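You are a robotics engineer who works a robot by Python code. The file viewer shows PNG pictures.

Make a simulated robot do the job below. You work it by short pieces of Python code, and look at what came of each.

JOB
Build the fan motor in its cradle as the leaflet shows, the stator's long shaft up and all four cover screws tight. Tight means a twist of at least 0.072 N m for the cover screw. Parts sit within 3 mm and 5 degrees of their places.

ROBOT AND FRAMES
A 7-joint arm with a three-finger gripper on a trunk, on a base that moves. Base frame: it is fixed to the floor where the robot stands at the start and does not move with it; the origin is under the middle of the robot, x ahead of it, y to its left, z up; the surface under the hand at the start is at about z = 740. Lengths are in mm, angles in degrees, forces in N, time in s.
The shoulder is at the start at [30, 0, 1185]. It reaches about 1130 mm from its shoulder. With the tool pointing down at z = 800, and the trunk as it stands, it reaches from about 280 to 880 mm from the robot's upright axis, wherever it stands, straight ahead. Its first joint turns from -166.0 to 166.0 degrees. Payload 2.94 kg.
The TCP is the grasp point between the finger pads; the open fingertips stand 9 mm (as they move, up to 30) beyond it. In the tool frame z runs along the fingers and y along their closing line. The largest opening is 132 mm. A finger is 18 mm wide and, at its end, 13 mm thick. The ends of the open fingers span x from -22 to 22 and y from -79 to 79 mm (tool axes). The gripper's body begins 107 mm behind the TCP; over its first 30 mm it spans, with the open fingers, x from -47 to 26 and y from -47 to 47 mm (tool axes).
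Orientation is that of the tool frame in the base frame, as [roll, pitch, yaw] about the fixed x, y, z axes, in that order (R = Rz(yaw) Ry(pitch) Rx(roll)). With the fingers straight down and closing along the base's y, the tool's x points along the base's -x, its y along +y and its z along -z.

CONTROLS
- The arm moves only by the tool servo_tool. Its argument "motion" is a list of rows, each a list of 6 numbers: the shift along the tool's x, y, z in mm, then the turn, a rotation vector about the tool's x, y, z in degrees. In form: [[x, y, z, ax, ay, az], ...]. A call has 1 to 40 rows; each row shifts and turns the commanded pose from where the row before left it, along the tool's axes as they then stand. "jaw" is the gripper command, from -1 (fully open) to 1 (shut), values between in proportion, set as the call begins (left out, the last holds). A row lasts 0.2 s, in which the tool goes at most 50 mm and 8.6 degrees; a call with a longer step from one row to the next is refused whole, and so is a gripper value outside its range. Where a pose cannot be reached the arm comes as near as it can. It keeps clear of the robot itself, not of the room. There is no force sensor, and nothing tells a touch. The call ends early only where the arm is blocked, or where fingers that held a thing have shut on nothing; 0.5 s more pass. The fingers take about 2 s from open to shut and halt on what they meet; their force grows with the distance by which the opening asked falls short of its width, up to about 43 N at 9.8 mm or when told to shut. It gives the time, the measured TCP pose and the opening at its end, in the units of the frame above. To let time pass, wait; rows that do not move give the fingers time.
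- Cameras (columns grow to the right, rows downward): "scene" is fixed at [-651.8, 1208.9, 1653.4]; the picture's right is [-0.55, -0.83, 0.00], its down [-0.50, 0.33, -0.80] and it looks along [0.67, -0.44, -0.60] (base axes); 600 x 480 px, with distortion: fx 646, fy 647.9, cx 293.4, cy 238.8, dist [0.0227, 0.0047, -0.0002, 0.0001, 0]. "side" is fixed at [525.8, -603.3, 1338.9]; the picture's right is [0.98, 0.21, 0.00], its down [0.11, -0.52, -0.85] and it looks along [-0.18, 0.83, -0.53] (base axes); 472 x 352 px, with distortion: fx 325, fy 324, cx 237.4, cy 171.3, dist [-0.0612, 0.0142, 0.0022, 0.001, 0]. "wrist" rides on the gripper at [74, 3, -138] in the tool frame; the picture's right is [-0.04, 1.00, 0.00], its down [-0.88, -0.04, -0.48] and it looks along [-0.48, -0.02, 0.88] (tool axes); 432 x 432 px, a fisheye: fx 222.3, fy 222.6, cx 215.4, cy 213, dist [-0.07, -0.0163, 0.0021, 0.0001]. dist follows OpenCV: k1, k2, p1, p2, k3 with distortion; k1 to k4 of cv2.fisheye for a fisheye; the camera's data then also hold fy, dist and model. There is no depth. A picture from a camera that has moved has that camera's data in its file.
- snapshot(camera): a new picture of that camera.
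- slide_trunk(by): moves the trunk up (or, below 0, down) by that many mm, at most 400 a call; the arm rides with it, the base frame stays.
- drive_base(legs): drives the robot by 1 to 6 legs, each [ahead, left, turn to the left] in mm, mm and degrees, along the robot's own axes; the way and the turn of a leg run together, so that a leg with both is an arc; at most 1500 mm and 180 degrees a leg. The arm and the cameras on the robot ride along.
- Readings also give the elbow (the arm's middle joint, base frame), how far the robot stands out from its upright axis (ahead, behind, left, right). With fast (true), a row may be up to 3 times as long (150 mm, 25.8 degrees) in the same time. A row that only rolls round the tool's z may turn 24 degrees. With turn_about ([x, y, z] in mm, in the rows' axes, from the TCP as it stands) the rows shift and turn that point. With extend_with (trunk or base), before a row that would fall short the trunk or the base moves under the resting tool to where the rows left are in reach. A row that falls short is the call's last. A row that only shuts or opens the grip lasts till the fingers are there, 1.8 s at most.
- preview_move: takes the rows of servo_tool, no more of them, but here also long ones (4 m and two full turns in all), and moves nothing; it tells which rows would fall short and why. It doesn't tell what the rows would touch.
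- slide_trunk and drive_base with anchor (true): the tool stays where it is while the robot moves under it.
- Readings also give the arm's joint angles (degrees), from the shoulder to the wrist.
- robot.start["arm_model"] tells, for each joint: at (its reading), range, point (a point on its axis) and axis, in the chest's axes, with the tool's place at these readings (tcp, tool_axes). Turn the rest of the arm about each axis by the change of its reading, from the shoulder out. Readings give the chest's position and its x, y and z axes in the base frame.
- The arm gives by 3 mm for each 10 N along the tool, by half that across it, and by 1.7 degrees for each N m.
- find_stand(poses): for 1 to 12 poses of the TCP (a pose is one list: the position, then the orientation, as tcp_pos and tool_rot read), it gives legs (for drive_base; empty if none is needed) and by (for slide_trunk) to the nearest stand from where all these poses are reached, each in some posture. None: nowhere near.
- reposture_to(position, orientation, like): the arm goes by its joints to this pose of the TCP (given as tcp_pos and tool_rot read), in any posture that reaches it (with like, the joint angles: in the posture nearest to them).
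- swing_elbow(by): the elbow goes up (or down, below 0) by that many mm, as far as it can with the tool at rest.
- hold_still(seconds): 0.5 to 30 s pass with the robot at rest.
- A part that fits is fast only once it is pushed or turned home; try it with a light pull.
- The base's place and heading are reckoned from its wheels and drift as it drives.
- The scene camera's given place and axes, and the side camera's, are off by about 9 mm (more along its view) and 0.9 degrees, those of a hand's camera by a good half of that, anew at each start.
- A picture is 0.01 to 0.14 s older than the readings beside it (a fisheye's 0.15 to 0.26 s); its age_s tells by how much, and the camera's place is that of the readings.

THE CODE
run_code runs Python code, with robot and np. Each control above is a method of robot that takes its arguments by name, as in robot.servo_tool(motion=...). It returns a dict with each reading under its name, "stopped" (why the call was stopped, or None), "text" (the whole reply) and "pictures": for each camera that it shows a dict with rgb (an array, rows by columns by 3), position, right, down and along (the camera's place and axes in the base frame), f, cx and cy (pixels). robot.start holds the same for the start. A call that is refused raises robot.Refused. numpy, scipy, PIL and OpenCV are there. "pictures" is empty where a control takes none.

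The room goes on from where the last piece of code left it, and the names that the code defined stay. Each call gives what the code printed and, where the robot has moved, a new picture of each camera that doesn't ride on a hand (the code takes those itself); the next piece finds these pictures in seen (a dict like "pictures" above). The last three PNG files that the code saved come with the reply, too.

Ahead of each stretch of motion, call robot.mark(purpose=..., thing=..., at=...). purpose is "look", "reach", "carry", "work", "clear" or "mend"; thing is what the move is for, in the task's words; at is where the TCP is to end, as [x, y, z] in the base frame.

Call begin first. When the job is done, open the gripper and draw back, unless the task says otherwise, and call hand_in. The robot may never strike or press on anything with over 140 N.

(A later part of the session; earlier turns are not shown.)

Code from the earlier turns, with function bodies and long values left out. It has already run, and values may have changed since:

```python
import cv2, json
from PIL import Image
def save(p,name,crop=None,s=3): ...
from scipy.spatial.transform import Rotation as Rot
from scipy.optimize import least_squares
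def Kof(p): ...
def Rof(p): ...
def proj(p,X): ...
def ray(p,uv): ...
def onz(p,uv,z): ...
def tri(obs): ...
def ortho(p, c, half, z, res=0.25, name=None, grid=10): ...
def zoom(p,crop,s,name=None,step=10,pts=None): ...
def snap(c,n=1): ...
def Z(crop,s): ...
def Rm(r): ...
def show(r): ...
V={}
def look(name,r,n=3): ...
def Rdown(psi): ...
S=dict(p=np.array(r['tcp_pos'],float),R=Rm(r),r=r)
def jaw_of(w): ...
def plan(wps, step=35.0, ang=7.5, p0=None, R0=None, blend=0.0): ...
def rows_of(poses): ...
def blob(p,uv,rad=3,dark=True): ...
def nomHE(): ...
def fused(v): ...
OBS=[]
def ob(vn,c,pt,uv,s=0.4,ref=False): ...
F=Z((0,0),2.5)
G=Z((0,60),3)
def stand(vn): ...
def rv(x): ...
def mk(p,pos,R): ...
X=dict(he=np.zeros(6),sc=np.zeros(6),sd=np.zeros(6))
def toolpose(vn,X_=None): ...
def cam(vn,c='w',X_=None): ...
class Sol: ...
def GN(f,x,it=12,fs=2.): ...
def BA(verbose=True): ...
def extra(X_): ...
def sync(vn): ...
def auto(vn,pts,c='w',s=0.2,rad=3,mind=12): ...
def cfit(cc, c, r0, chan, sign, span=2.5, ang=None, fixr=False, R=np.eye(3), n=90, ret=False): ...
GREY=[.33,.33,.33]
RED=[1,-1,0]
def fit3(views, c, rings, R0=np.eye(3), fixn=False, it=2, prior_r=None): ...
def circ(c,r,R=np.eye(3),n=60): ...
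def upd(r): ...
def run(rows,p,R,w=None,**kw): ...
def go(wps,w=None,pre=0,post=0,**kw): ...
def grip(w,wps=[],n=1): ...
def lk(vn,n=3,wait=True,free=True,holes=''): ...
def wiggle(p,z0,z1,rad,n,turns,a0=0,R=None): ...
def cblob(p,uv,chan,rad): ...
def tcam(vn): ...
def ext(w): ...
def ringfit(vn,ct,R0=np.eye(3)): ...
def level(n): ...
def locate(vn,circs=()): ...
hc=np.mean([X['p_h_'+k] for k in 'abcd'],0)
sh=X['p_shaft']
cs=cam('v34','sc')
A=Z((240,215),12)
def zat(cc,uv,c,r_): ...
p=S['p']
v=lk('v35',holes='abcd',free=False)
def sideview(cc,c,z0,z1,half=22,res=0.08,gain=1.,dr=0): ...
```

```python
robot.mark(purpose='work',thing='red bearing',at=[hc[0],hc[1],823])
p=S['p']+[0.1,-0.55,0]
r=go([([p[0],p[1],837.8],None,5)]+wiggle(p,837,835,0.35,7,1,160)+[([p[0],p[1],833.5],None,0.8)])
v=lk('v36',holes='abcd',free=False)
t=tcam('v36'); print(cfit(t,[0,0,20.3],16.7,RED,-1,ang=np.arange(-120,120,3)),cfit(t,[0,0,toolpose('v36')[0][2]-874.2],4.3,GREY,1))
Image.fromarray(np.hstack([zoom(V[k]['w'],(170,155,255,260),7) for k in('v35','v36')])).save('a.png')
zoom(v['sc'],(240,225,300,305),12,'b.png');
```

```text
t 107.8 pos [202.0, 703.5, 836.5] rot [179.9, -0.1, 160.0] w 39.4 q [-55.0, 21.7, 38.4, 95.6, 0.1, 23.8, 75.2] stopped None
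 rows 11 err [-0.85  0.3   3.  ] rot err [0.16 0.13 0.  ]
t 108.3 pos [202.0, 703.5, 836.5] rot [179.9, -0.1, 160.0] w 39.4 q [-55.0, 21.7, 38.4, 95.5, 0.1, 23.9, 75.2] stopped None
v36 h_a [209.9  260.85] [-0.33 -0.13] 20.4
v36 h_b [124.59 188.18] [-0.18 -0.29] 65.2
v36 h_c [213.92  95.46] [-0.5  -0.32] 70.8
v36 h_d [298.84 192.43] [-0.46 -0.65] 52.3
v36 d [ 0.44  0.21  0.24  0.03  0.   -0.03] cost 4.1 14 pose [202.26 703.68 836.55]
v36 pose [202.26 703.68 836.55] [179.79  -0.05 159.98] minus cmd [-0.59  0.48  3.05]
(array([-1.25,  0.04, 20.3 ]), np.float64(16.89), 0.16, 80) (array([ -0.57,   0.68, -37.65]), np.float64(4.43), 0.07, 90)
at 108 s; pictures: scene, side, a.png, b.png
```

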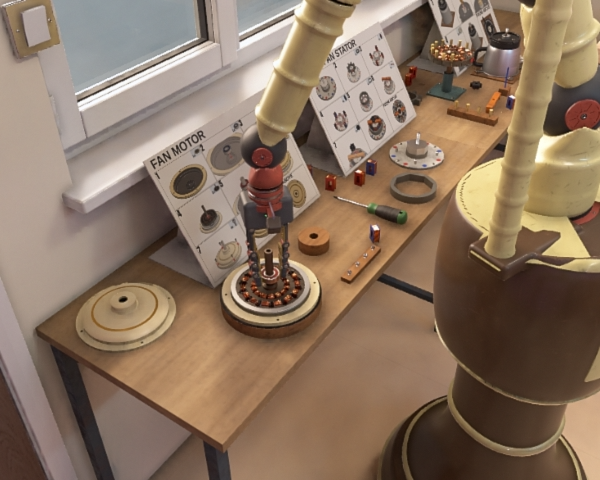

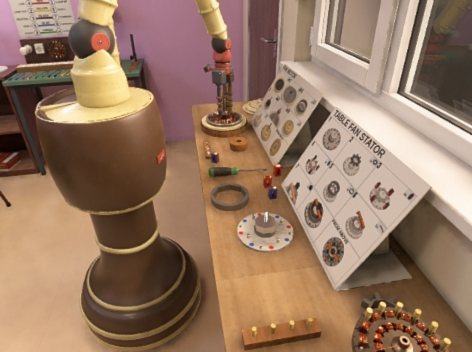

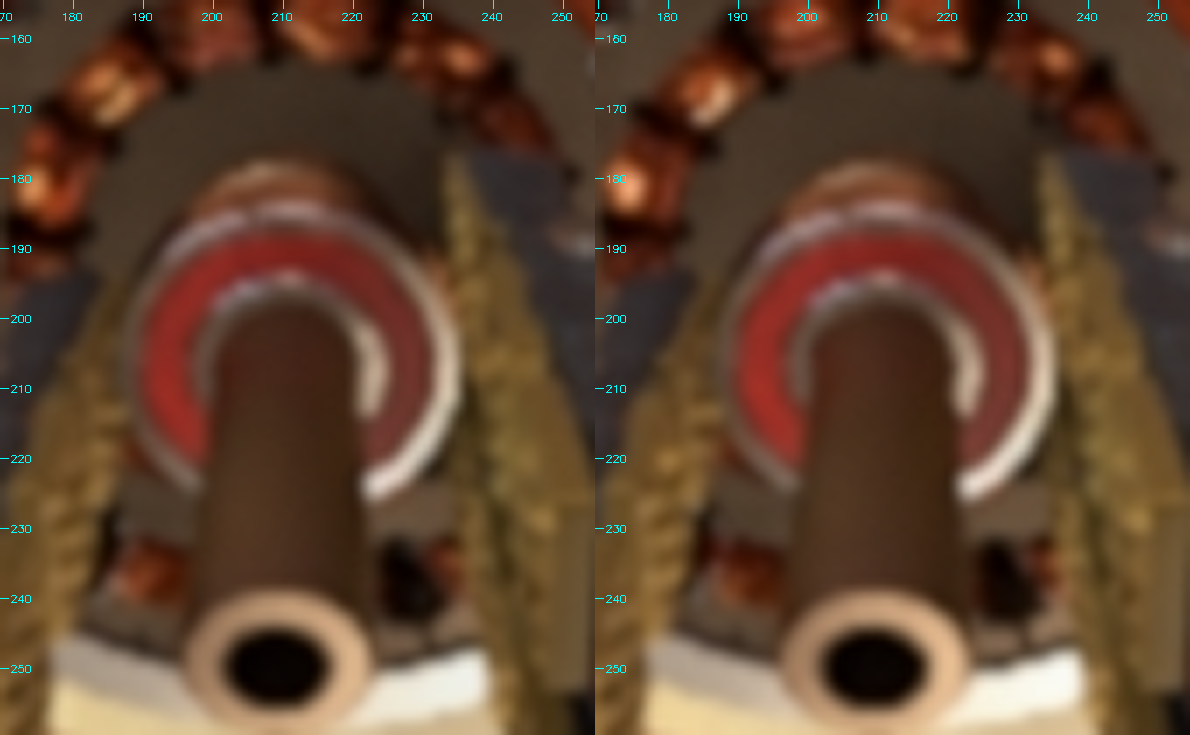

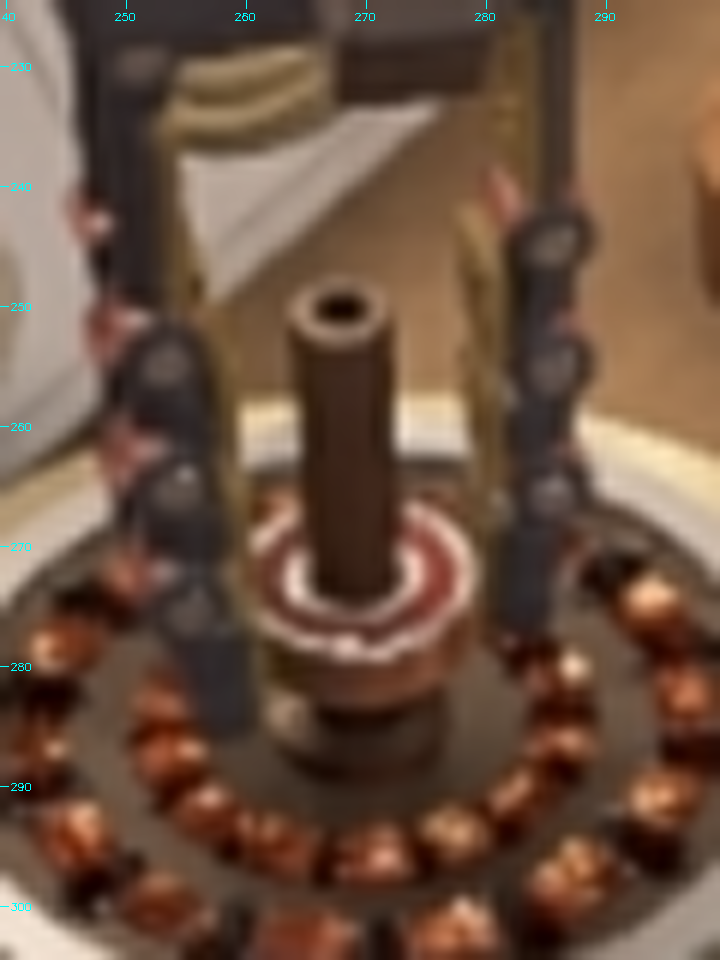

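```python
robot.mark(purpose='clear',thing='red bearing',at=[hc[0],hc[1],925])
p=S['p']
r=grip(70,[([p[0],p[1],836.5],None)],n=1)
NN=np.array([np.cos(np.radians(21)),np.sin(np.radians(21)),0]);TT=np.array([-NN[1],NN[0],0])
nt=lambda a:np.array([a@NN,a@TT,a[2]])
B=Z((230,30),4)
for nm,a,b in(('sill',G(250,425),B(203,126)),('leaf top l',G(430,305),B(217,138)),('leaf top r',G(806,78),B(371,268))):
    q=tri([(cam('v0','sc'),a),(cam('v0','sd'),b)]); print(nm,q,nt(q[0]))
cvc=(X['p_c_b']+X['p_c_d'])/2; print(cvc,nt(cvc),nt(hc))
for k in 'abd': d=X['p_c_'+k]-cvc; print(k,np.degrees(np.arctan2(d[1],d[0])),np.linalg.norm(d))
d=X['p_h_c']-hc; print(np.degrees(np.arctan2(d[1],d[0])),np.linalg.norm(d))
wps=[([hc[0],hc[1],925],Rdown(160),35),([225,790,925],Rdown(166),45),([cvc[0]-12,cvc[1]-18,880],Rdown(180),45),([cvc[0],cvc[1],845],None,25)]
print(robot.preview_move(motion=plan(wps+[([cvc[0],cvc[1],795],None,50)],blend=1)[0])['text'])
```

```text
t 109.4 pos [202.2, 703.8, 838.2] rot [180.0, -0.1, 160.0] w 70.1 q [-55.0, 21.6, 38.4, 95.7, 0.1, 23.9, 75.2] stopped None
 rows 2 err [-0.65  0.6   1.7 ] rot err [0.07 0.17 0.  ]
sill (array([418.62, 972.65, 975.24]), [array([0.1, 0.2]), array([ 0.1, -0.1])]) [739.38 758.03 975.24]
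leaf top l (array([445.64, 834.09, 997.92]), [array([0.9, 1.4]), array([ 0.5, -0.6])]) [714.96 618.99 997.92]
leaf top r (array([599.07, 441.49, 996.58]), [array([1. , 1.6]), array([ 0.9, -1.1])]) [717.5  197.48 996.58]
[336.59 964.39 745.21] [659.84 779.71 745.21] [441.4  584.12 776.16]
a 176.17391145107294 90.83738783615632
b 86.10563008170993 90.67348142414725
d -93.8943699182901 90.67348142414727
156.13271743687562 90.83737519440714
every row is in reach
at 109 s; pictures: scene, side
```

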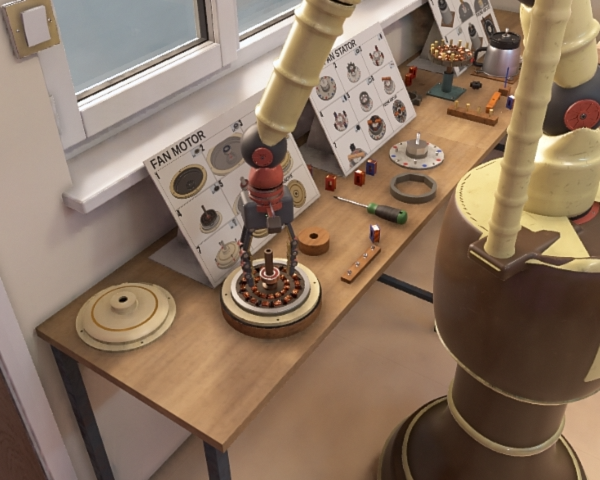

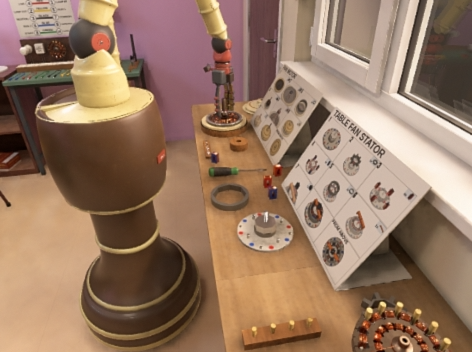

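```python
S['p']=S['p']+[0,0,1.3]
robot.mark(purpose='reach',thing='top cover',at=[cvc[0],cvc[1],802])
r=go(wps,blend=1)
v=lk('v37')
auto('v37',['c_a','c_b','c_d'],rad=4)
cc=cam('v37'); f=cfit(cc,X['p_covtop'],8.7,GREY,1,3); print(f)
save(v['w'],'w.png',s=2.5)
zoom(v['sc'],(210,235,335,345),8,'b.png');
Image.fromarray(sideview(cam('v0','sc'),cvc,640,850,110,0.25)).save('a.png')
```

```text
t 112.3 pos [337.0, 965.4, 844.9] rot [-179.9, -0.2, 179.7] w 70.1 q [-57.6, 61.8, 14.4, 45.7, 0.2, 57.9, 58.1] stopped None
 rows 12 err [ 0.41  1.01 -0.1 ] rot err [-0.1  0.2 -0.3]
t 112.8 pos [338.0, 964.3, 842.7] rot [-180.0, -0.2, 179.8] w 70.1 q [-57.6, 61.7, 14.5, 45.9, 0.2, 57.6, 58.1] stopped None
v37 pose [337.67 964.68 843.65] [180.    -0.22 179.79] minus cmd [ 1.08  0.29 -1.35]
v37 c_a [213.3   95.82] [0.82 1.33] 49.9
v37 c_b [288.06 178.64] [-0.19  0.4 ] 25.9
v37 c_d [135.86 175.12] [0.89 0.8 ] 39.2
(array([336.79, 965.03, 786.38]), np.float64(8.41), 0.2, 90)
at 113 s; pictures: scene, side, w.png, b.png, a.png
```

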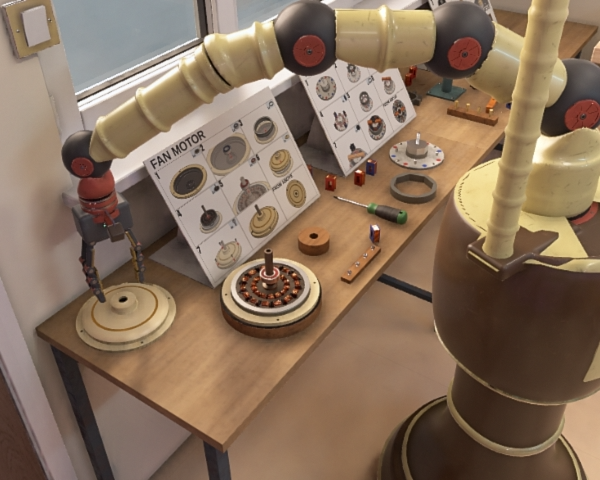

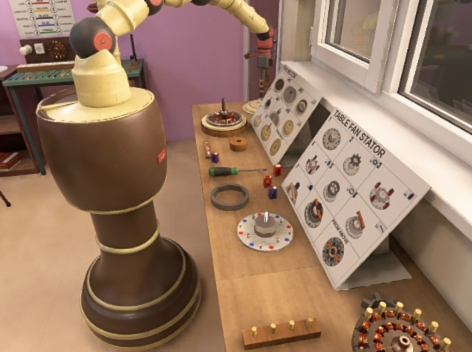

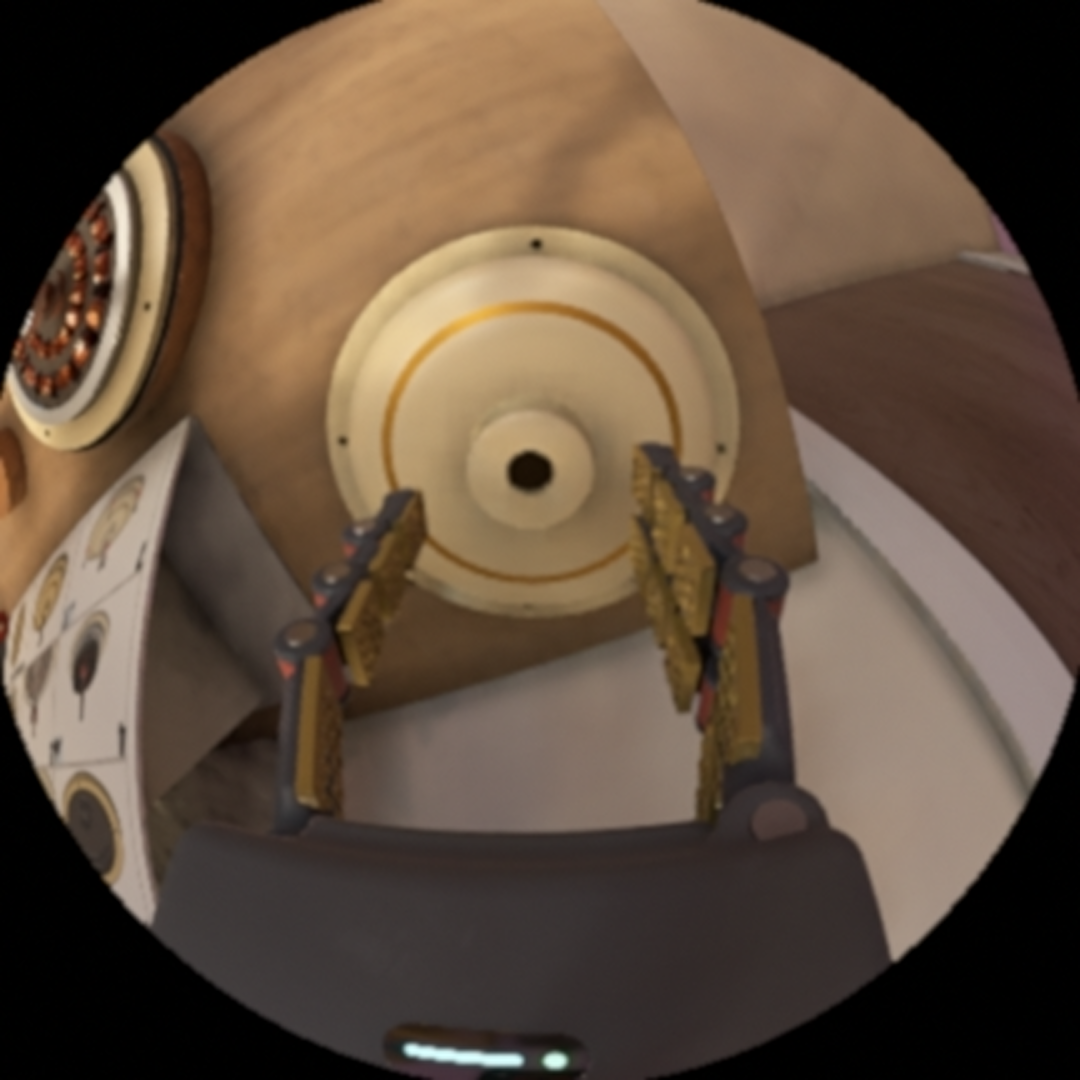

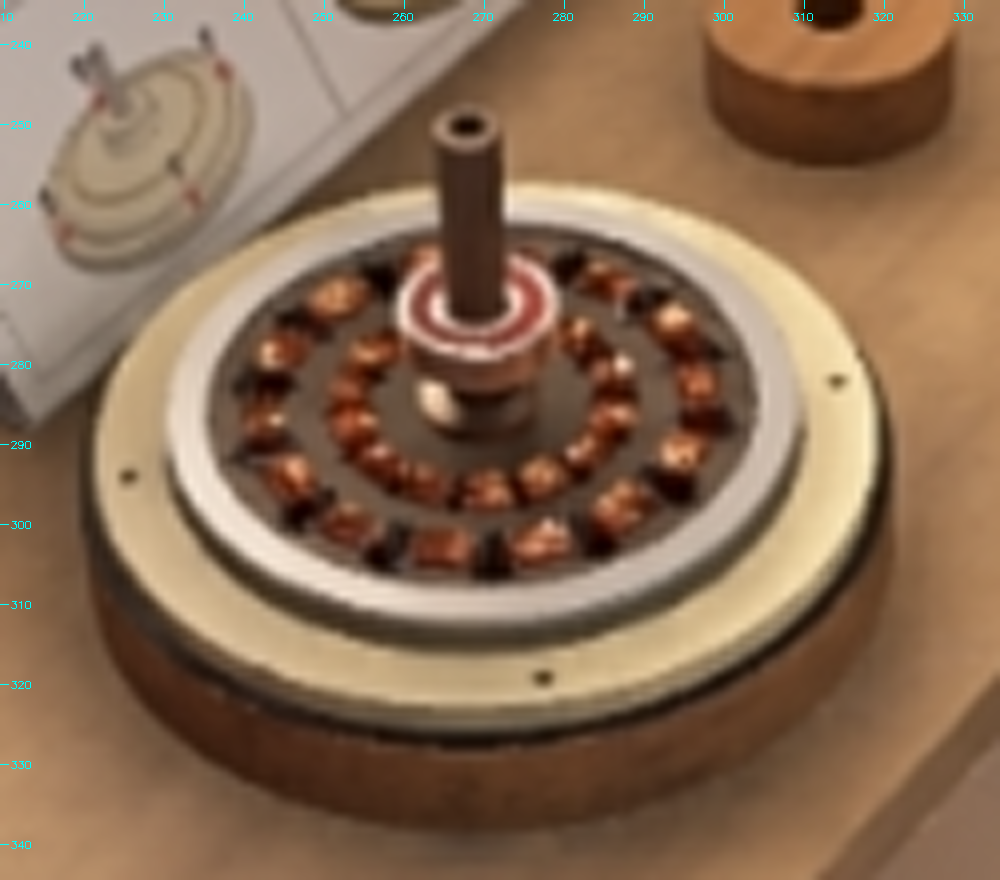

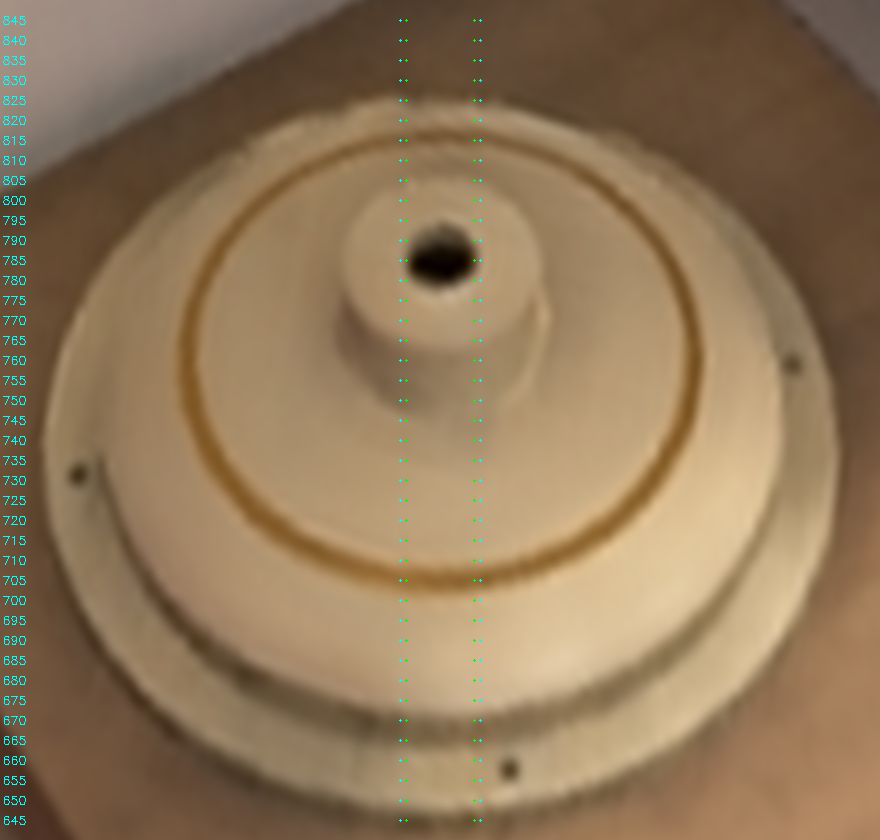

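```python
q=f[0]
r=go([([q[0],q[1],815],Rdown(180),15),([q[0],q[1],802.5],None,7)])
r=grip(38)
v=lk('v38',free=False)
auto('v38',['c_a','c_b','c_d'],rad=4)
def coverfit(vn,uvs,c0,a0):
    cc=cam(vn); ks=list(uvs)
    def mod(x): return np.array([x[:3]+rv([x[4],x[5],0])@[90.83*np.cos(np.radians(x[3]+90*k)),90.83*np.sin(np.radians(x[3]+90*k)),0] for k in ks])
    s=GN(lambda x:np.r_[((proj(cc,mod(x))-np.array([uvs[k] for k in ks]))/0.15).ravel(),x[4:6]/0.15],np.r_[c0,a0,0,0]); print('cover',s.x,s.cost); return s.x
gob=lambda vn,pt:[o[3] for o in OBS if o[:3]==(vn,'w',pt)][0]
uv38={0:gob('v38','c_a'),1:gob('v38','c_d'),-1:gob('v38','c_b')}
x=coverfit('v38',uv38,cvc,176); p,R=toolpose('v38'); cvt=R.T@(x[:3]-p); print(cvt)
print(cfit(tcam('v38'),[0,0,cvt[2]-41],8.5,GREY,1,3))
save(v['w'],'w.png',s=2.5)
```

```text
t 114.9 pos [335.7, 963.3, 803.9] rot [-180.0, -0.2, 179.8] w 70.1 q [-57.7, 65.0, 15.0, 44.4, 0.2, 55.4, 58.1] stopped None
 rows 4 err [-1.09 -1.73  1.4 ] rot err [ 0.   0.2 -0.2]
t 116.2 pos [338.0, 963.6, 805.4] rot [179.7, 0.1, -179.8] w 50.0 q [-57.7, 64.5, 15.2, 44.7, 0.2, 54.8, 57.6] stopped None
 rows 1 err [ 1.21 -1.43  2.9 ] rot err [ 0.3 -0.1  0.2]
t 116.7 pos [337.9, 963.3, 805.4] rot [179.7, 0.1, -179.8] w 50.0 q [-57.7, 64.5, 15.2, 44.7, 0.2, 54.8, 57.6] stopped None
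v38 pose [336.97 963.62 804.94] [ 179.64   -0.03 -179.82] minus cmd [ 0.18 -1.41  2.44]
v38 c_a [214.38  94.13] [-0.32  2.27] 51.6
v38 c_b [299.11 191.75] [-0.51  1.26] 30.3
v38 c_d [124.56 186.89] [-0.31  1.56] 39.7
cover [338.44 963.95 744.82 176.11   0.    -0.02] 6.99715906868551
[-1.5  -0.05 60.12]
(array([-1.12,  0.1 , 19.12]), np.float64(8.66), 0.19, 90)
at 117 s; pictures: scene, side, w.png
```

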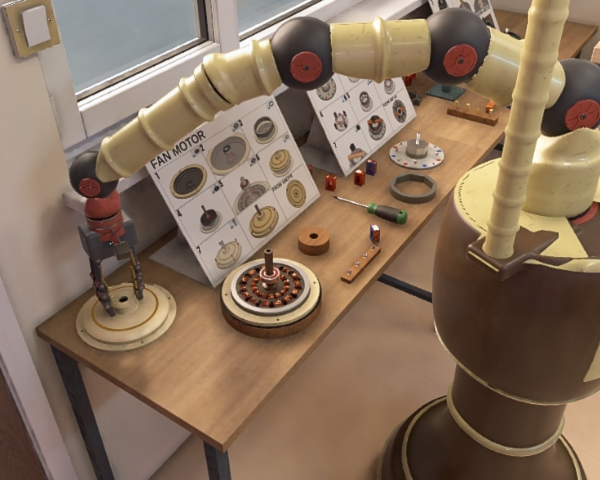

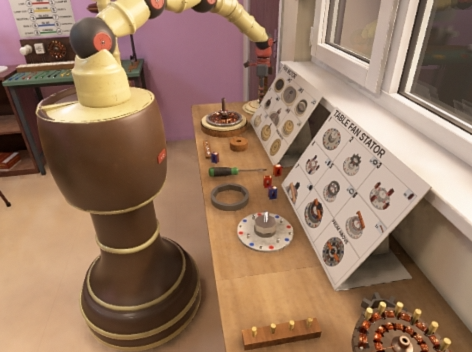

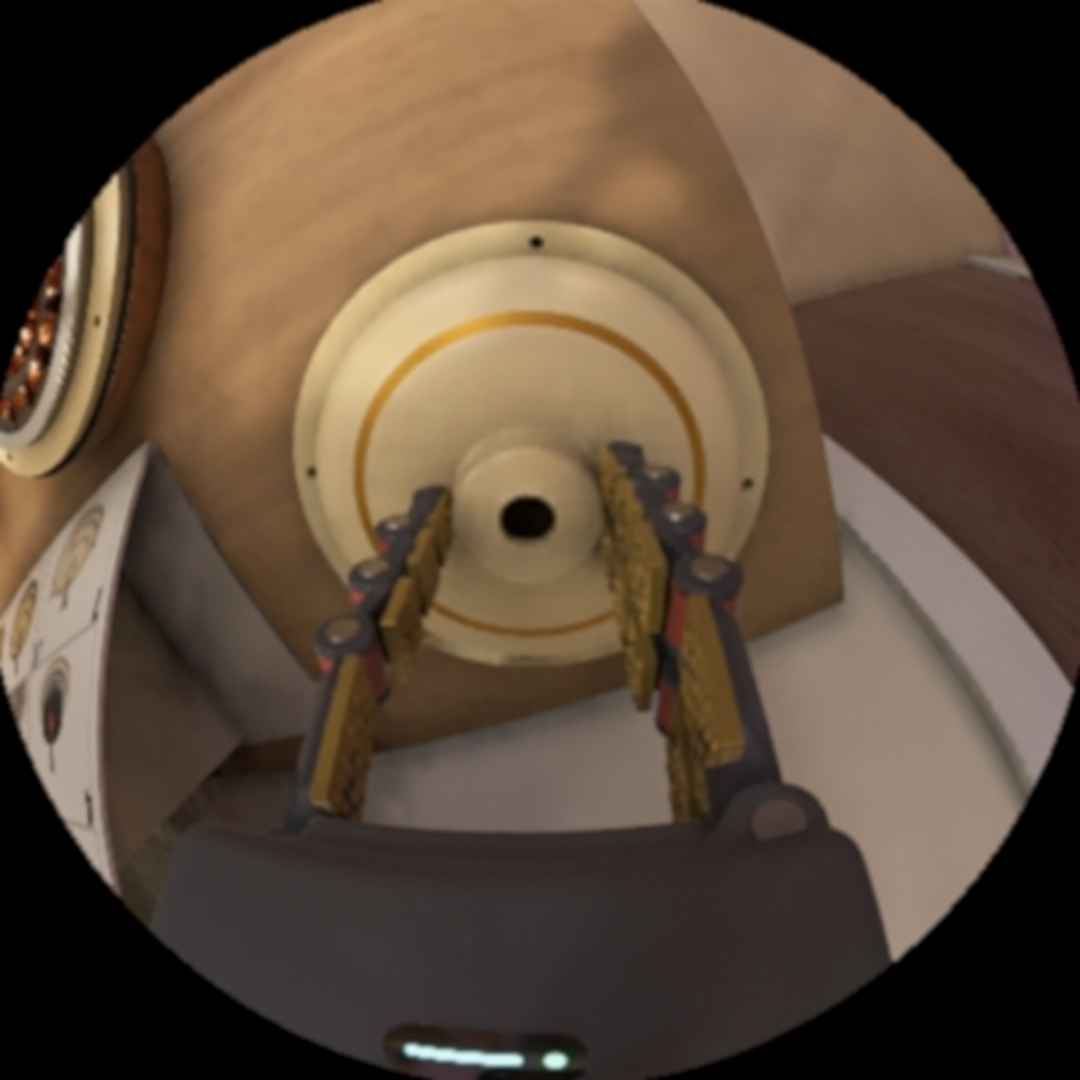

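```python
p,R=toolpose('v38'); Q=rv([0,0,156.13-x[3]])@R
robot.mark(purpose='carry',thing='top cover',at=[hc[0],hc[1],840])
S['R']=R; S['p']=np.array([p[0],p[1],803.5])
W=lambda n,t,z: NN*n+TT*t+np.array([0,0,z])
q=hc-Q@cvt
r=go([([p[0],p[1],815],None,6),([p[0]-8,p[1]-6,850],None,20),(W(530,745,935),rv([0,0,-10])@R,36),(W(448,605,953),Q,38),([q[0],q[1],950],None,20),([q[0],q[1],915],None,18),([q[0],q[1],903],None,6)],blend=1)
v=lk('v39')
save(v['w'],'w.png',s=2.5)
zoom(v['sc'],(210,215,335,345),8,'b.png');
save(V['v34']['w'],'a.png',s=2.5)
```

```text
t 121.1 pos [198.6, 705.9, 904.5] rot [180.0, 0.0, 160.1] w 50.0 q [-55.4, 14.6, 36.7, 97.9, -0.1, 30.5, 75.8] stopped None
 rows 20 err [-2.65  2.2   1.5 ] rot err [-0.34  0.1  -0.1 ]
t 121.6 pos [198.5, 705.5, 904.7] rot [180.0, 0.0, 160.1] w 50.0 q [-55.4, 14.5, 36.7, 97.9, -0.1, 30.5, 75.8] stopped None
v39 pose [198.33 705.82 903.92] [179.9    0.06 160.03] minus cmd [-2.92  2.12  0.92]
at 122 s; pictures: scene, side, w.png, b.png, a.png
```

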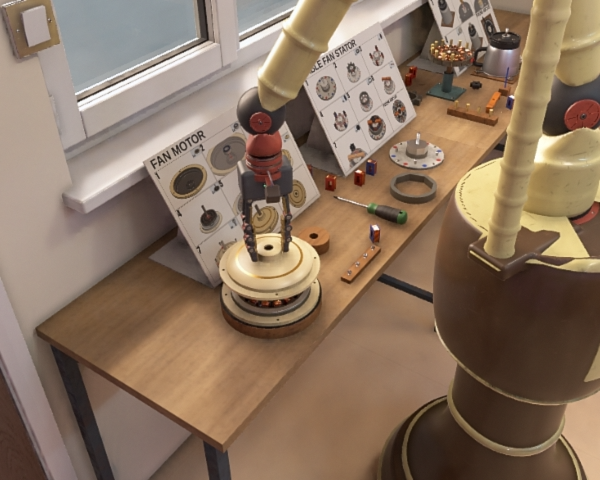

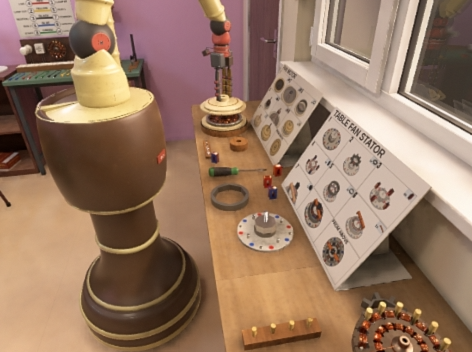

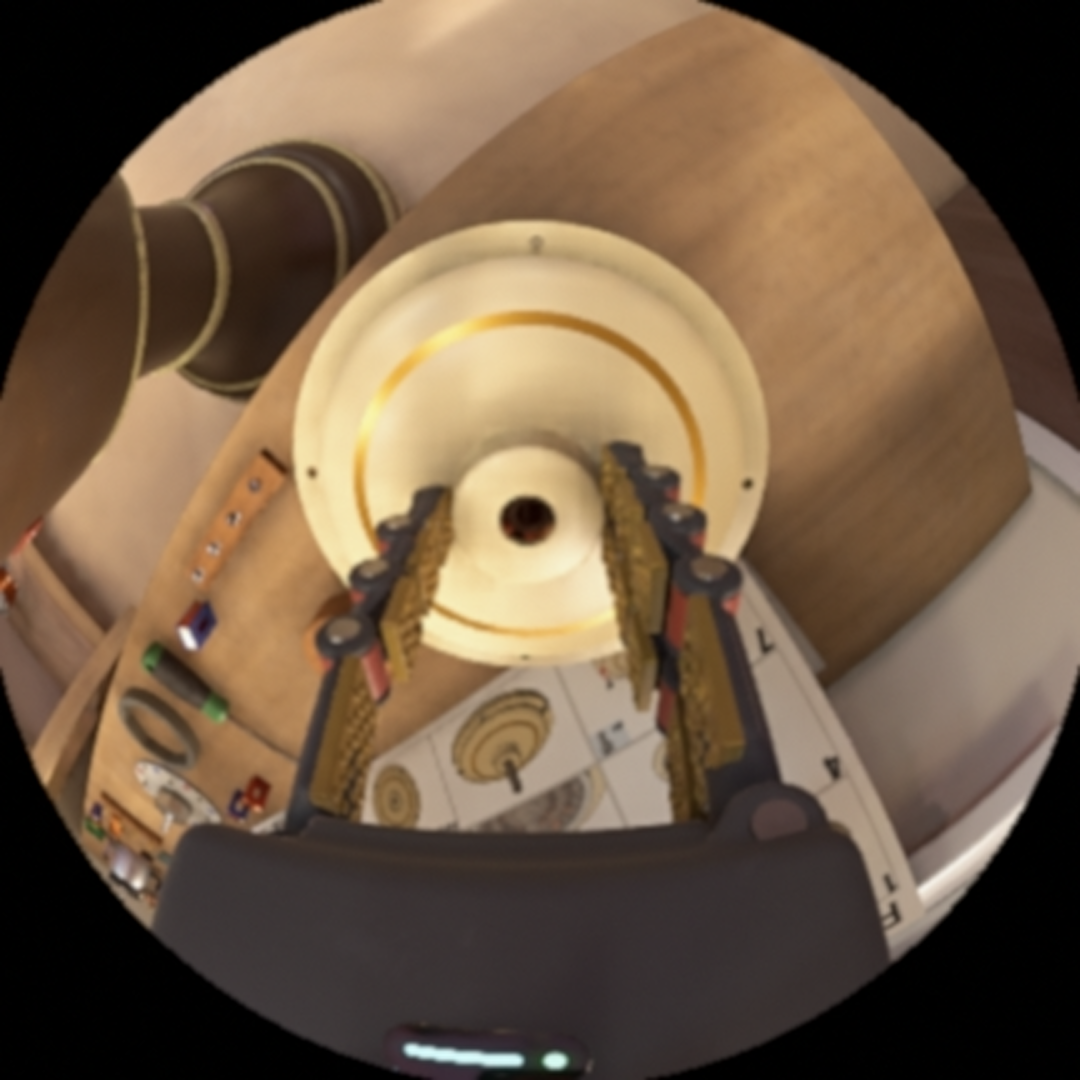

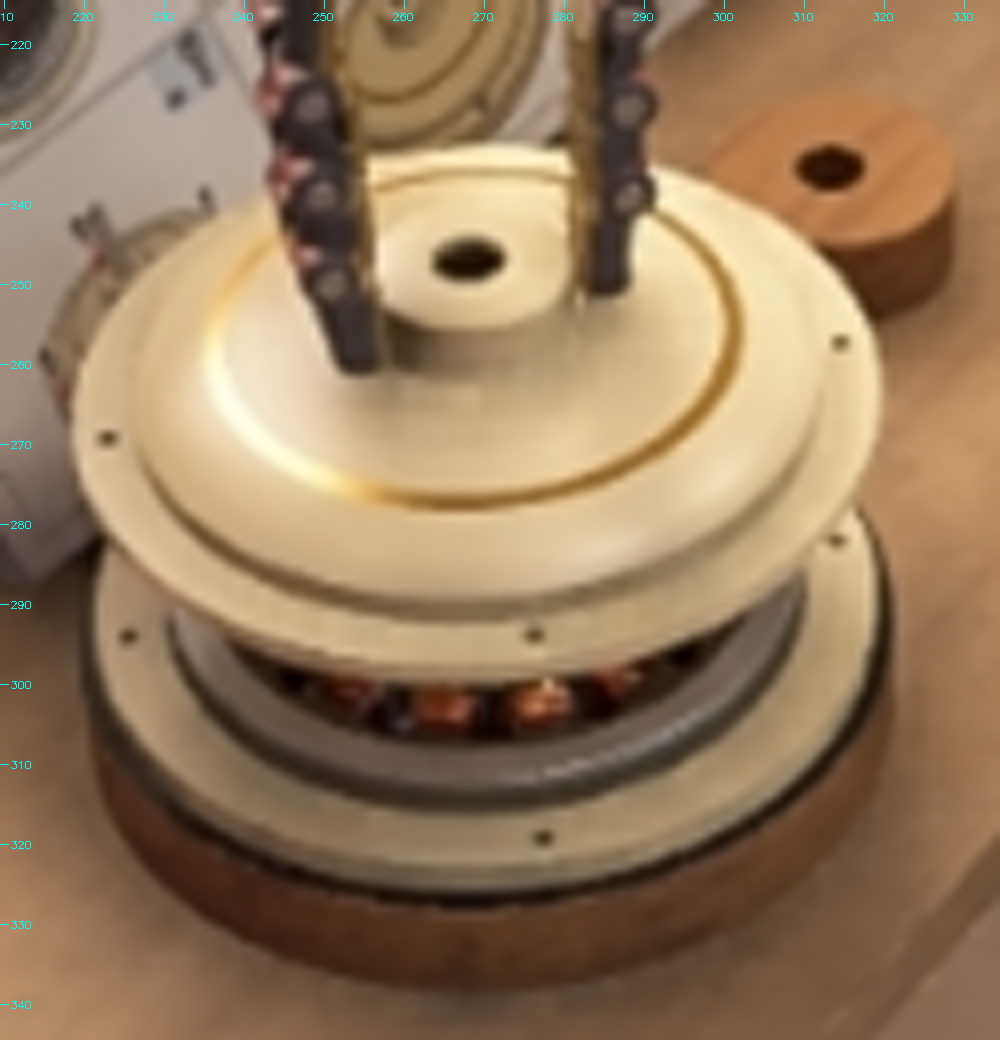

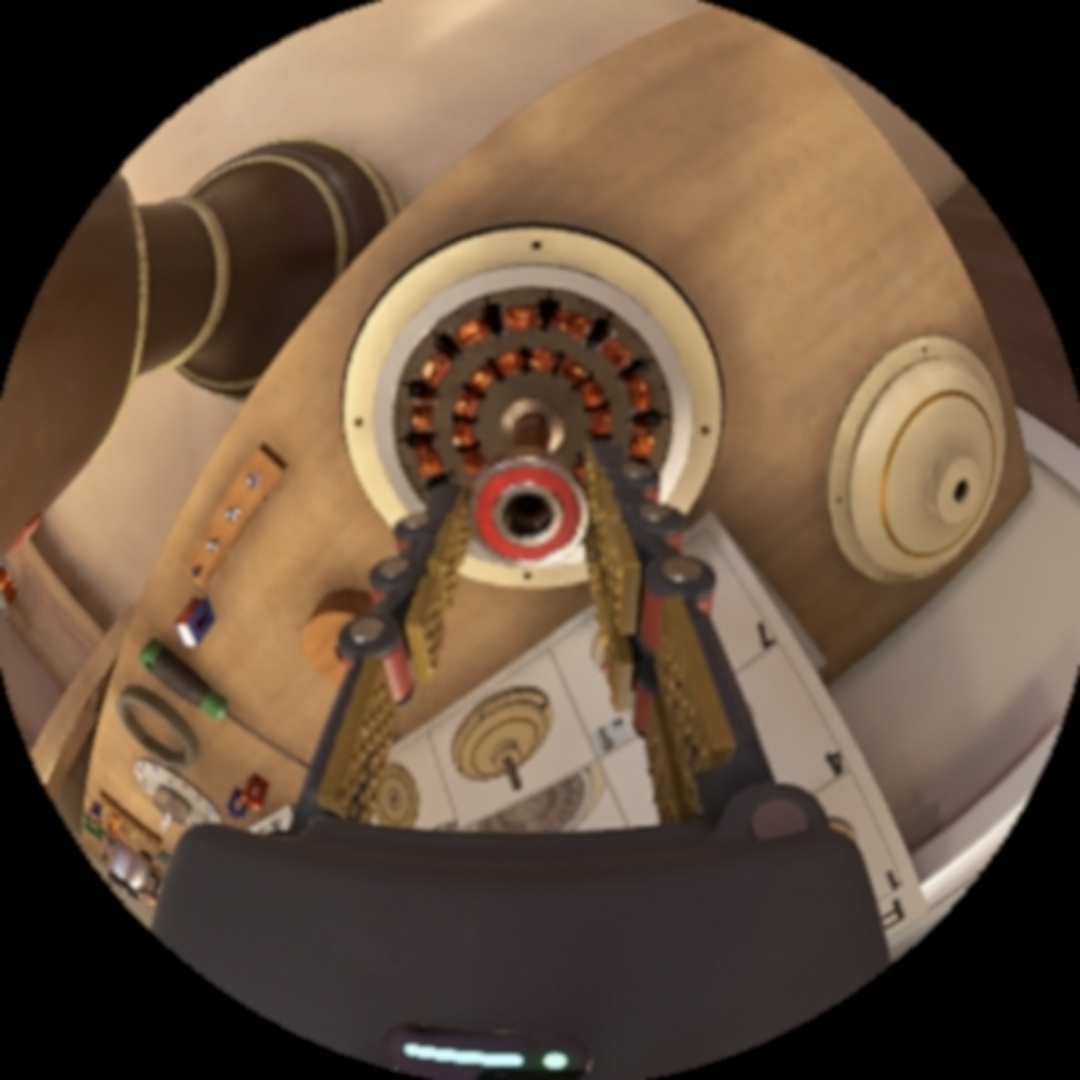

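```python
from scipy.ndimage import map_coordinates
LF0=np.array([305,783,743.]); LFN=np.cross(TT,np.array([445.6,834.1,997.9])-LF0); LFN/=np.linalg.norm(LFN)
def onplane(cc,uv,pl):
    if pl=='L':
        d=ray(cc,uv); o=np.array(cc['position']); return o+d*(((LF0-o)@LFN)/(d@LFN))[:,None]
    return np.atleast_2d(onz(cc,uv,pl))
def register(vn,ref,patches,h=7):
    c0=cam(ref); G0=c0['rgb'].astype(float).mean(2); G1=V[vn]['w']['rgb'].astype(float).mean(2)
    Ps=[];Is=[]
    for (u,v_),pl in patches:
        us,vs=np.meshgrid(np.arange(-h,h+1)+int(u),np.arange(-h,h+1)+int(v_)); Ps.append(onplane(c0,np.c_[us.ravel(),vs.ravel()],pl)); a=G0[vs,us].ravel(); Is.append((a-a.mean())/a.std())
    Ps=np.array(Ps); Is=np.array(Is)
    def f(d):
        X_=dict(X); X_['d_'+vn]=d; uv=proj(cam(vn,'w',X_),Ps.reshape(-1,3)); a=map_coordinates(G1,[uv[:,1],uv[:,0]],order=3).reshape(Is.shape)
        a=(a-a.mean(1,keepdims=True))/a.std(1,keepdims=True); return np.r_[(a-Is).ravel()/0.6,d/[.6,.6,.6,.08,.08,.08]]
    s=GN(f,np.zeros(6),fs=1.); X['d_'+vn]=s.x; p,R=toolpose(vn)
    print(vn,'d',s.x,'rms',np.sqrt((s.fun[:-6].reshape(Is.shape)**2).mean(1))*0.6,'pose',p,Rot.from_matrix(R).as_euler('xyz',degrees=True))
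register('v39','v34',[(F(273,458),744),(F(195,622),755),(F(153,655),760),(F(214,705),755),(F(513,772),'L'),(F(520,697),'L'),(F(766,636),'L'),(F(834,765),'L'),(F(1028,487),738),(F(256,790),755)])
x=coverfit('v39',uv38,[hc[0],hc[1],844],156.1)
for k,uv in uv38.items(): print(k,blob(V['v39']['w'],uv,4)-uv)
def sceneholes(vn,z,c=None,a=156.13):
    cs=cam(vn,'sc'); c=hc if c is None else c; out=[]
    for k in(-1,0,1):
        uv=blob(cs,proj(cs,[c[0]+90.83*np.cos(np.radians(a+90*k)),c[1]+90.83*np.sin(np.radians(a+90*k)),z])[0],2 if k==0 else 3); out.append(onz(cs,uv,z))
    out=np.array(out); s=least_squares(lambda x:(np.array([x[:2]+90.83*np.array([np.cos(np.radians(x[2]+90*k)),np.sin(np.radians(x[2]+90*k))]) for k in(-1,0,1)])-out[:,:2]).ravel(),[c[0],c[1],a]); print('scene holes',s.x,s.fun); return s.x
sceneholes('v39',x[2],x[:3]); sceneholes('v37',hc[2]); sceneholes('v0',hc[2]);
cs=cam('v37','sc'); print('shaft',onz(cs,blob(cs,proj(cs,[hc[0],hc[1],874.2])[0],2),874.2), cfit(cam('v39','sc'),x[:3]+[0,0,41],8.5,GREY,1,3))
```

```text
v39 d [ 0.84 -1.17 -0.51 -0.07 -0.01  0.05] rms [0.21 0.07 0.06 0.08 0.05 0.1  0.25 0.04 0.06 0.13] pose [199.18 704.65 903.42] [179.97   0.09 160.08]
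cover [200.67 704.06 843.28 156.04  -0.13   0.03] 9.172671726621838
0 [ 0.21 -0.71]
1 [0.14 0.26]
-1 [0.06 0.12]
scene holes [200.24 704.48 156.03] [ 0.1  -0.03 -0.09 -0.19 -0.02  0.22]
scene holes [202.61 703.47 155.97] [-0.23 -0.03  0.33 -0.09 -0.1   0.11]
scene holes [202.63 703.49 156.  ] [-0.19  0.01  0.34 -0.2  -0.15  0.19]
shaft [202.62 704.35 874.2 ] (array([200.15, 705.07, 884.28]), np.float64(8.64), 0.21, 90)
at 122 s; pictures: none, as the robot has not moved
```

```python
sync('v39'); p=S['p']+[2.3,-0.5,0]
r=go([([p[0],p[1],901],None),([p[0],p[1],898.5],None)]+wiggle(p,897.3,894,0.7,7,1,160)+[([p[0],p[1],893],None),([p[0],p[1],891],None)])
v=lk('v40',free=False)
PAT34=[(F(273,458),744),(F(195,622),755),(F(153,655),760),(F(214,705),755),(F(513,772),'L'),(F(520,697),'L'),(F(834,765),'L'),(F(1028,487),738),(F(256,790),755)]
register('v40','v34',PAT34)
zoom(v['w'],(100,70,325,290),4,'a.png')
zoom(v['sc'],(210,215,335,345),8,'b.png');
save(V['v29']['w'],'c.png',s=2.5)
```

```text
t 124.2 pos [202.0, 706.2, 892.3] rot [-179.9, -0.1, 160.1] w 50.0 q [-55.2, 15.8, 37.2, 97.2, -0.1, 29.5, 75.6] stopped None
 rows 11 err [0.52 2.05 1.3 ] rot err [-0.06  0.23  0.02]
t 124.7 pos [202.0, 706.2, 892.7] rot [180.0, 0.0, 160.1] w 50.0 q [-55.2, 15.8, 37.2, 97.3, -0.1, 29.5, 75.6] stopped None
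v40 pose [202.   705.67 892.08] [179.96   0.02 160.03] minus cmd [0.53 1.52 1.08]
v40 d [-0.47 -0.53 -0.67 -0.05 -0.02  0.05] rms [0.15 0.15 0.08 0.17 0.09 0.17 0.09 0.08 0.21] pose [201.53 705.14 891.4 ] [-180.      0.06  160.08]
at 125 s; pictures: scene, side, a.png, b.png, c.png
```

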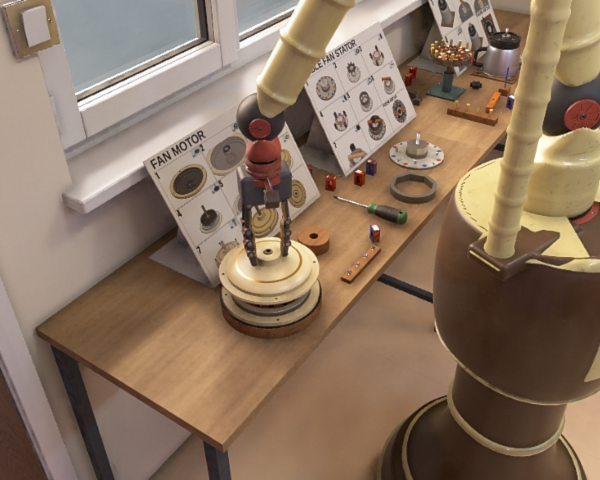

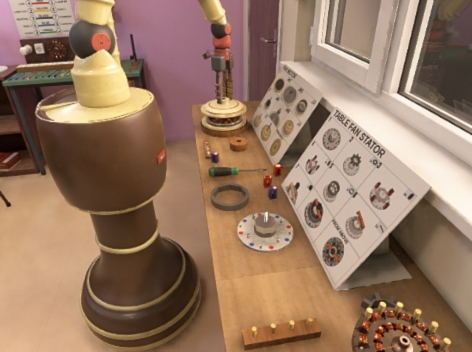

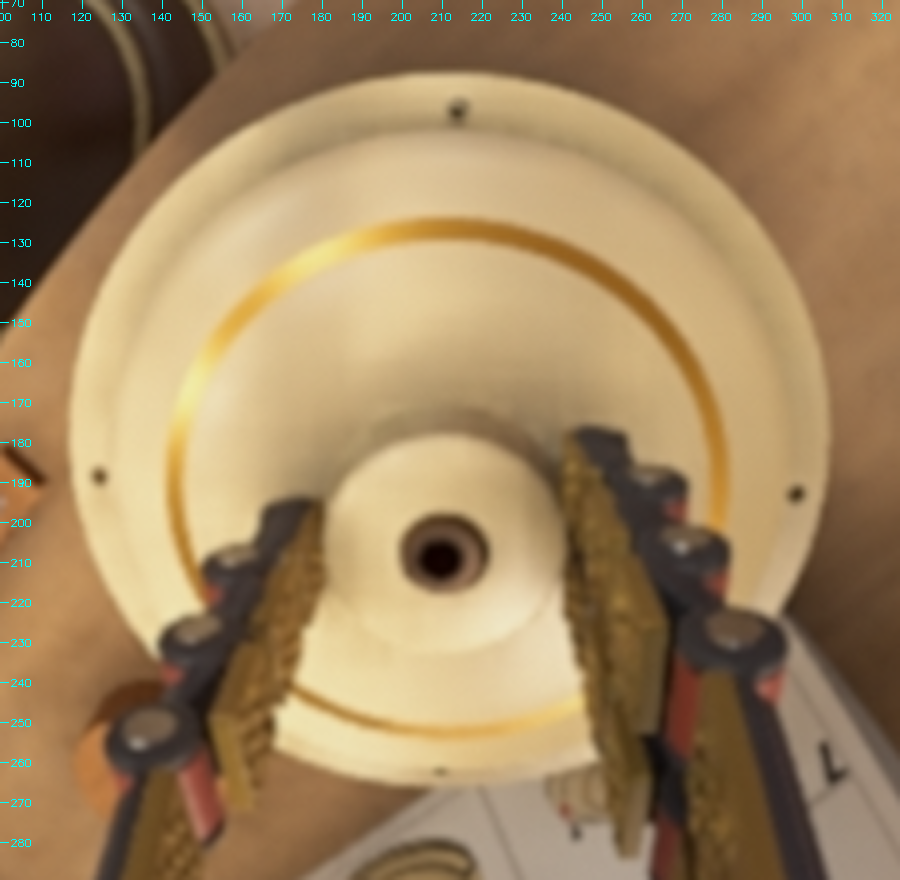

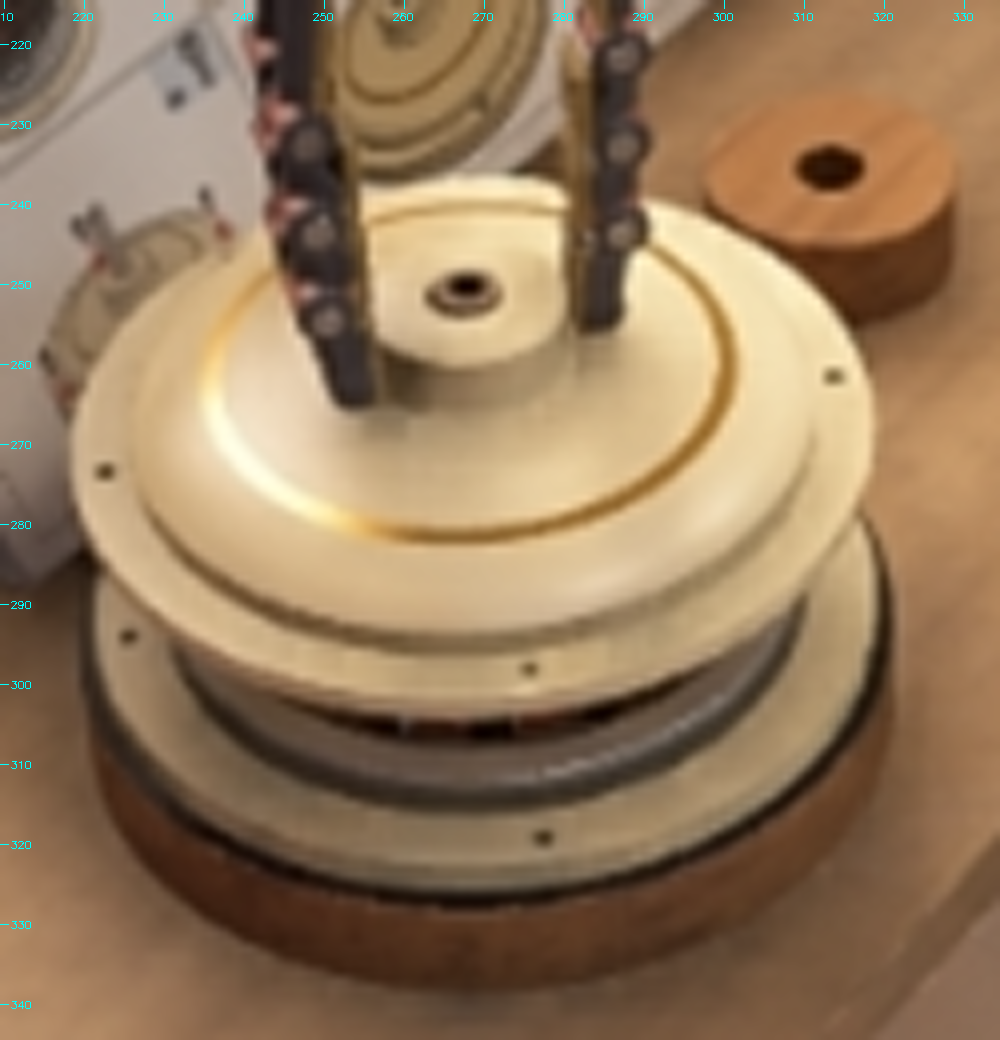

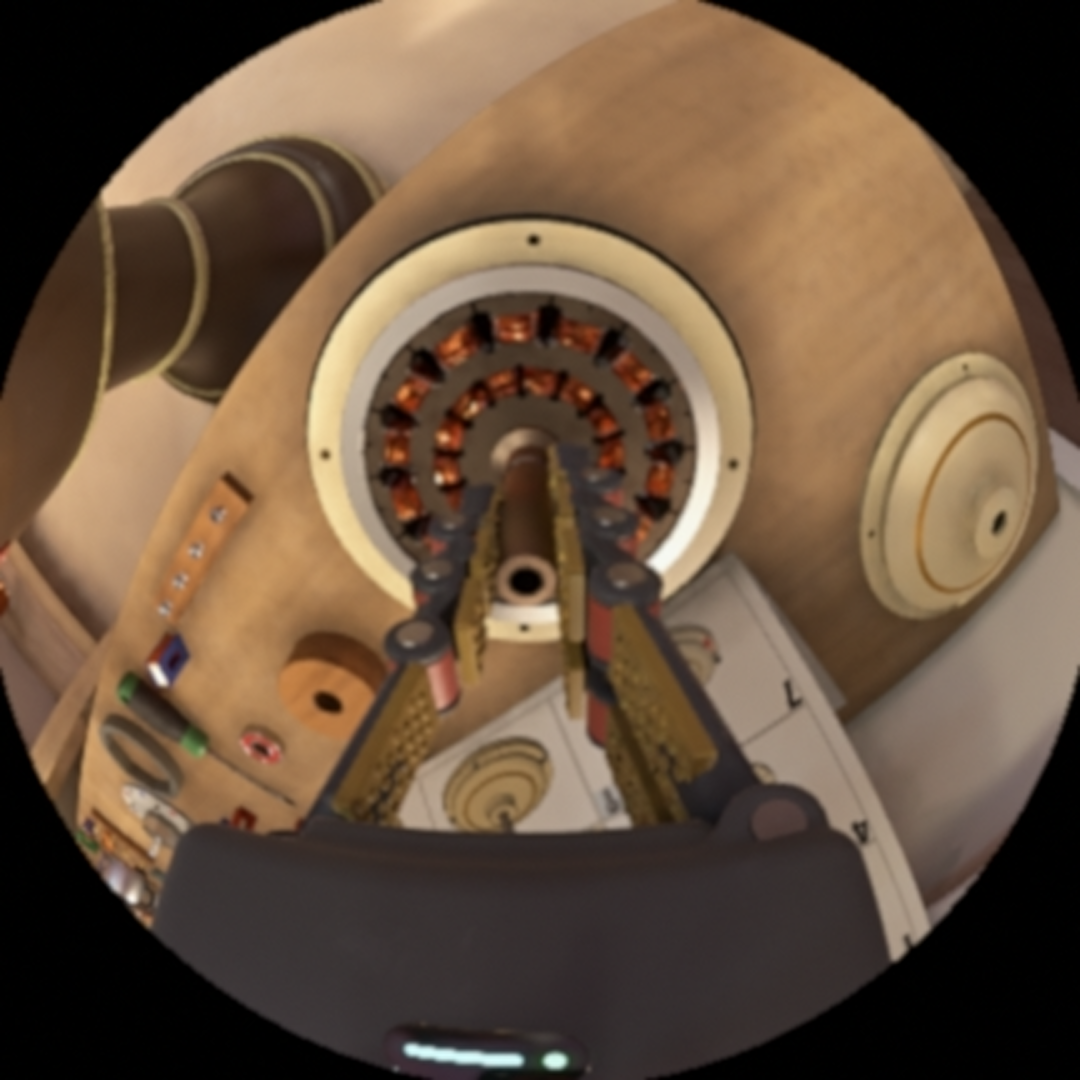

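```python
sync('v40'); p=S['p']+[-0.25,-0.9,0]
r=go([([p[0],p[1],857],None,11.5)])
v=lk('v41',free=False)
PAT29=[(F(237,487),744),(F(168,660),755),(F(128,686),760),(F(193,742),755),(F(505,812),'L'),(F(515,745),'L'),(F(858,832),'L'),(F(1056,510),738),(F(792,695),'L'),(F(205,395),0),(F(290,140),0)]
register('v41','v29',PAT29[:-2])
uv41={k:blob(V['v41']['w'],uv,4) for k,uv in uv38.items()}; print({k:uv41[k]-uv38[k] for k in uv38})
x=coverfit('v41',uv41,[hc[0],hc[1],797],156.1); sceneholes('v41',x[2],x[:3])
zoom(v['w'],(100,70,325,290),4,'a.png')
zoom(v['sc'],(210,215,335,345),8,'b.png');
```

```text
t 126.0 pos [201.9, 703.4, 857.5] rot [-179.9, -0.1, 160.1] w 50.0 q [-55.2, 19.6, 37.5, 96.8, -0.1, 25.8, 75.5] stopped None
 rows 3 err [ 0.62 -0.84  0.5 ] rot err [-0.04  0.18  0.02]
t 126.5 pos [201.9, 703.4, 857.7] rot [180.0, -0.1, 160.1] w 50.0 q [-55.1, 19.5, 37.5, 96.8, -0.1, 25.8, 75.5] stopped None
v41 pose [201.25 703.37 857.3 ] [179.99  -0.04 160.07] minus cmd [-0.03 -0.87  0.3 ]
v41 d [-0.38  0.04  0.02 -0.04 -0.01 -0.03] rms [0.06 0.09 0.05 0.1  0.12 0.12 0.15 0.08 0.11] pose [200.87 703.41 857.32] [-179.98   -0.03  160.03]
{0: array([0.17, 0.23]), 1: array([0.13, 0.21]), -1: array([-0.02,  0.13])}
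cover [202.5  702.83 797.07 155.99  -0.2    0.06] 10.534729603061809
scene holes [201.9  703.08 156.06] [-0.11  0.03  0.24 -0.17 -0.13  0.15]
at 126 s; pictures: scene, side, a.png, b.png
```

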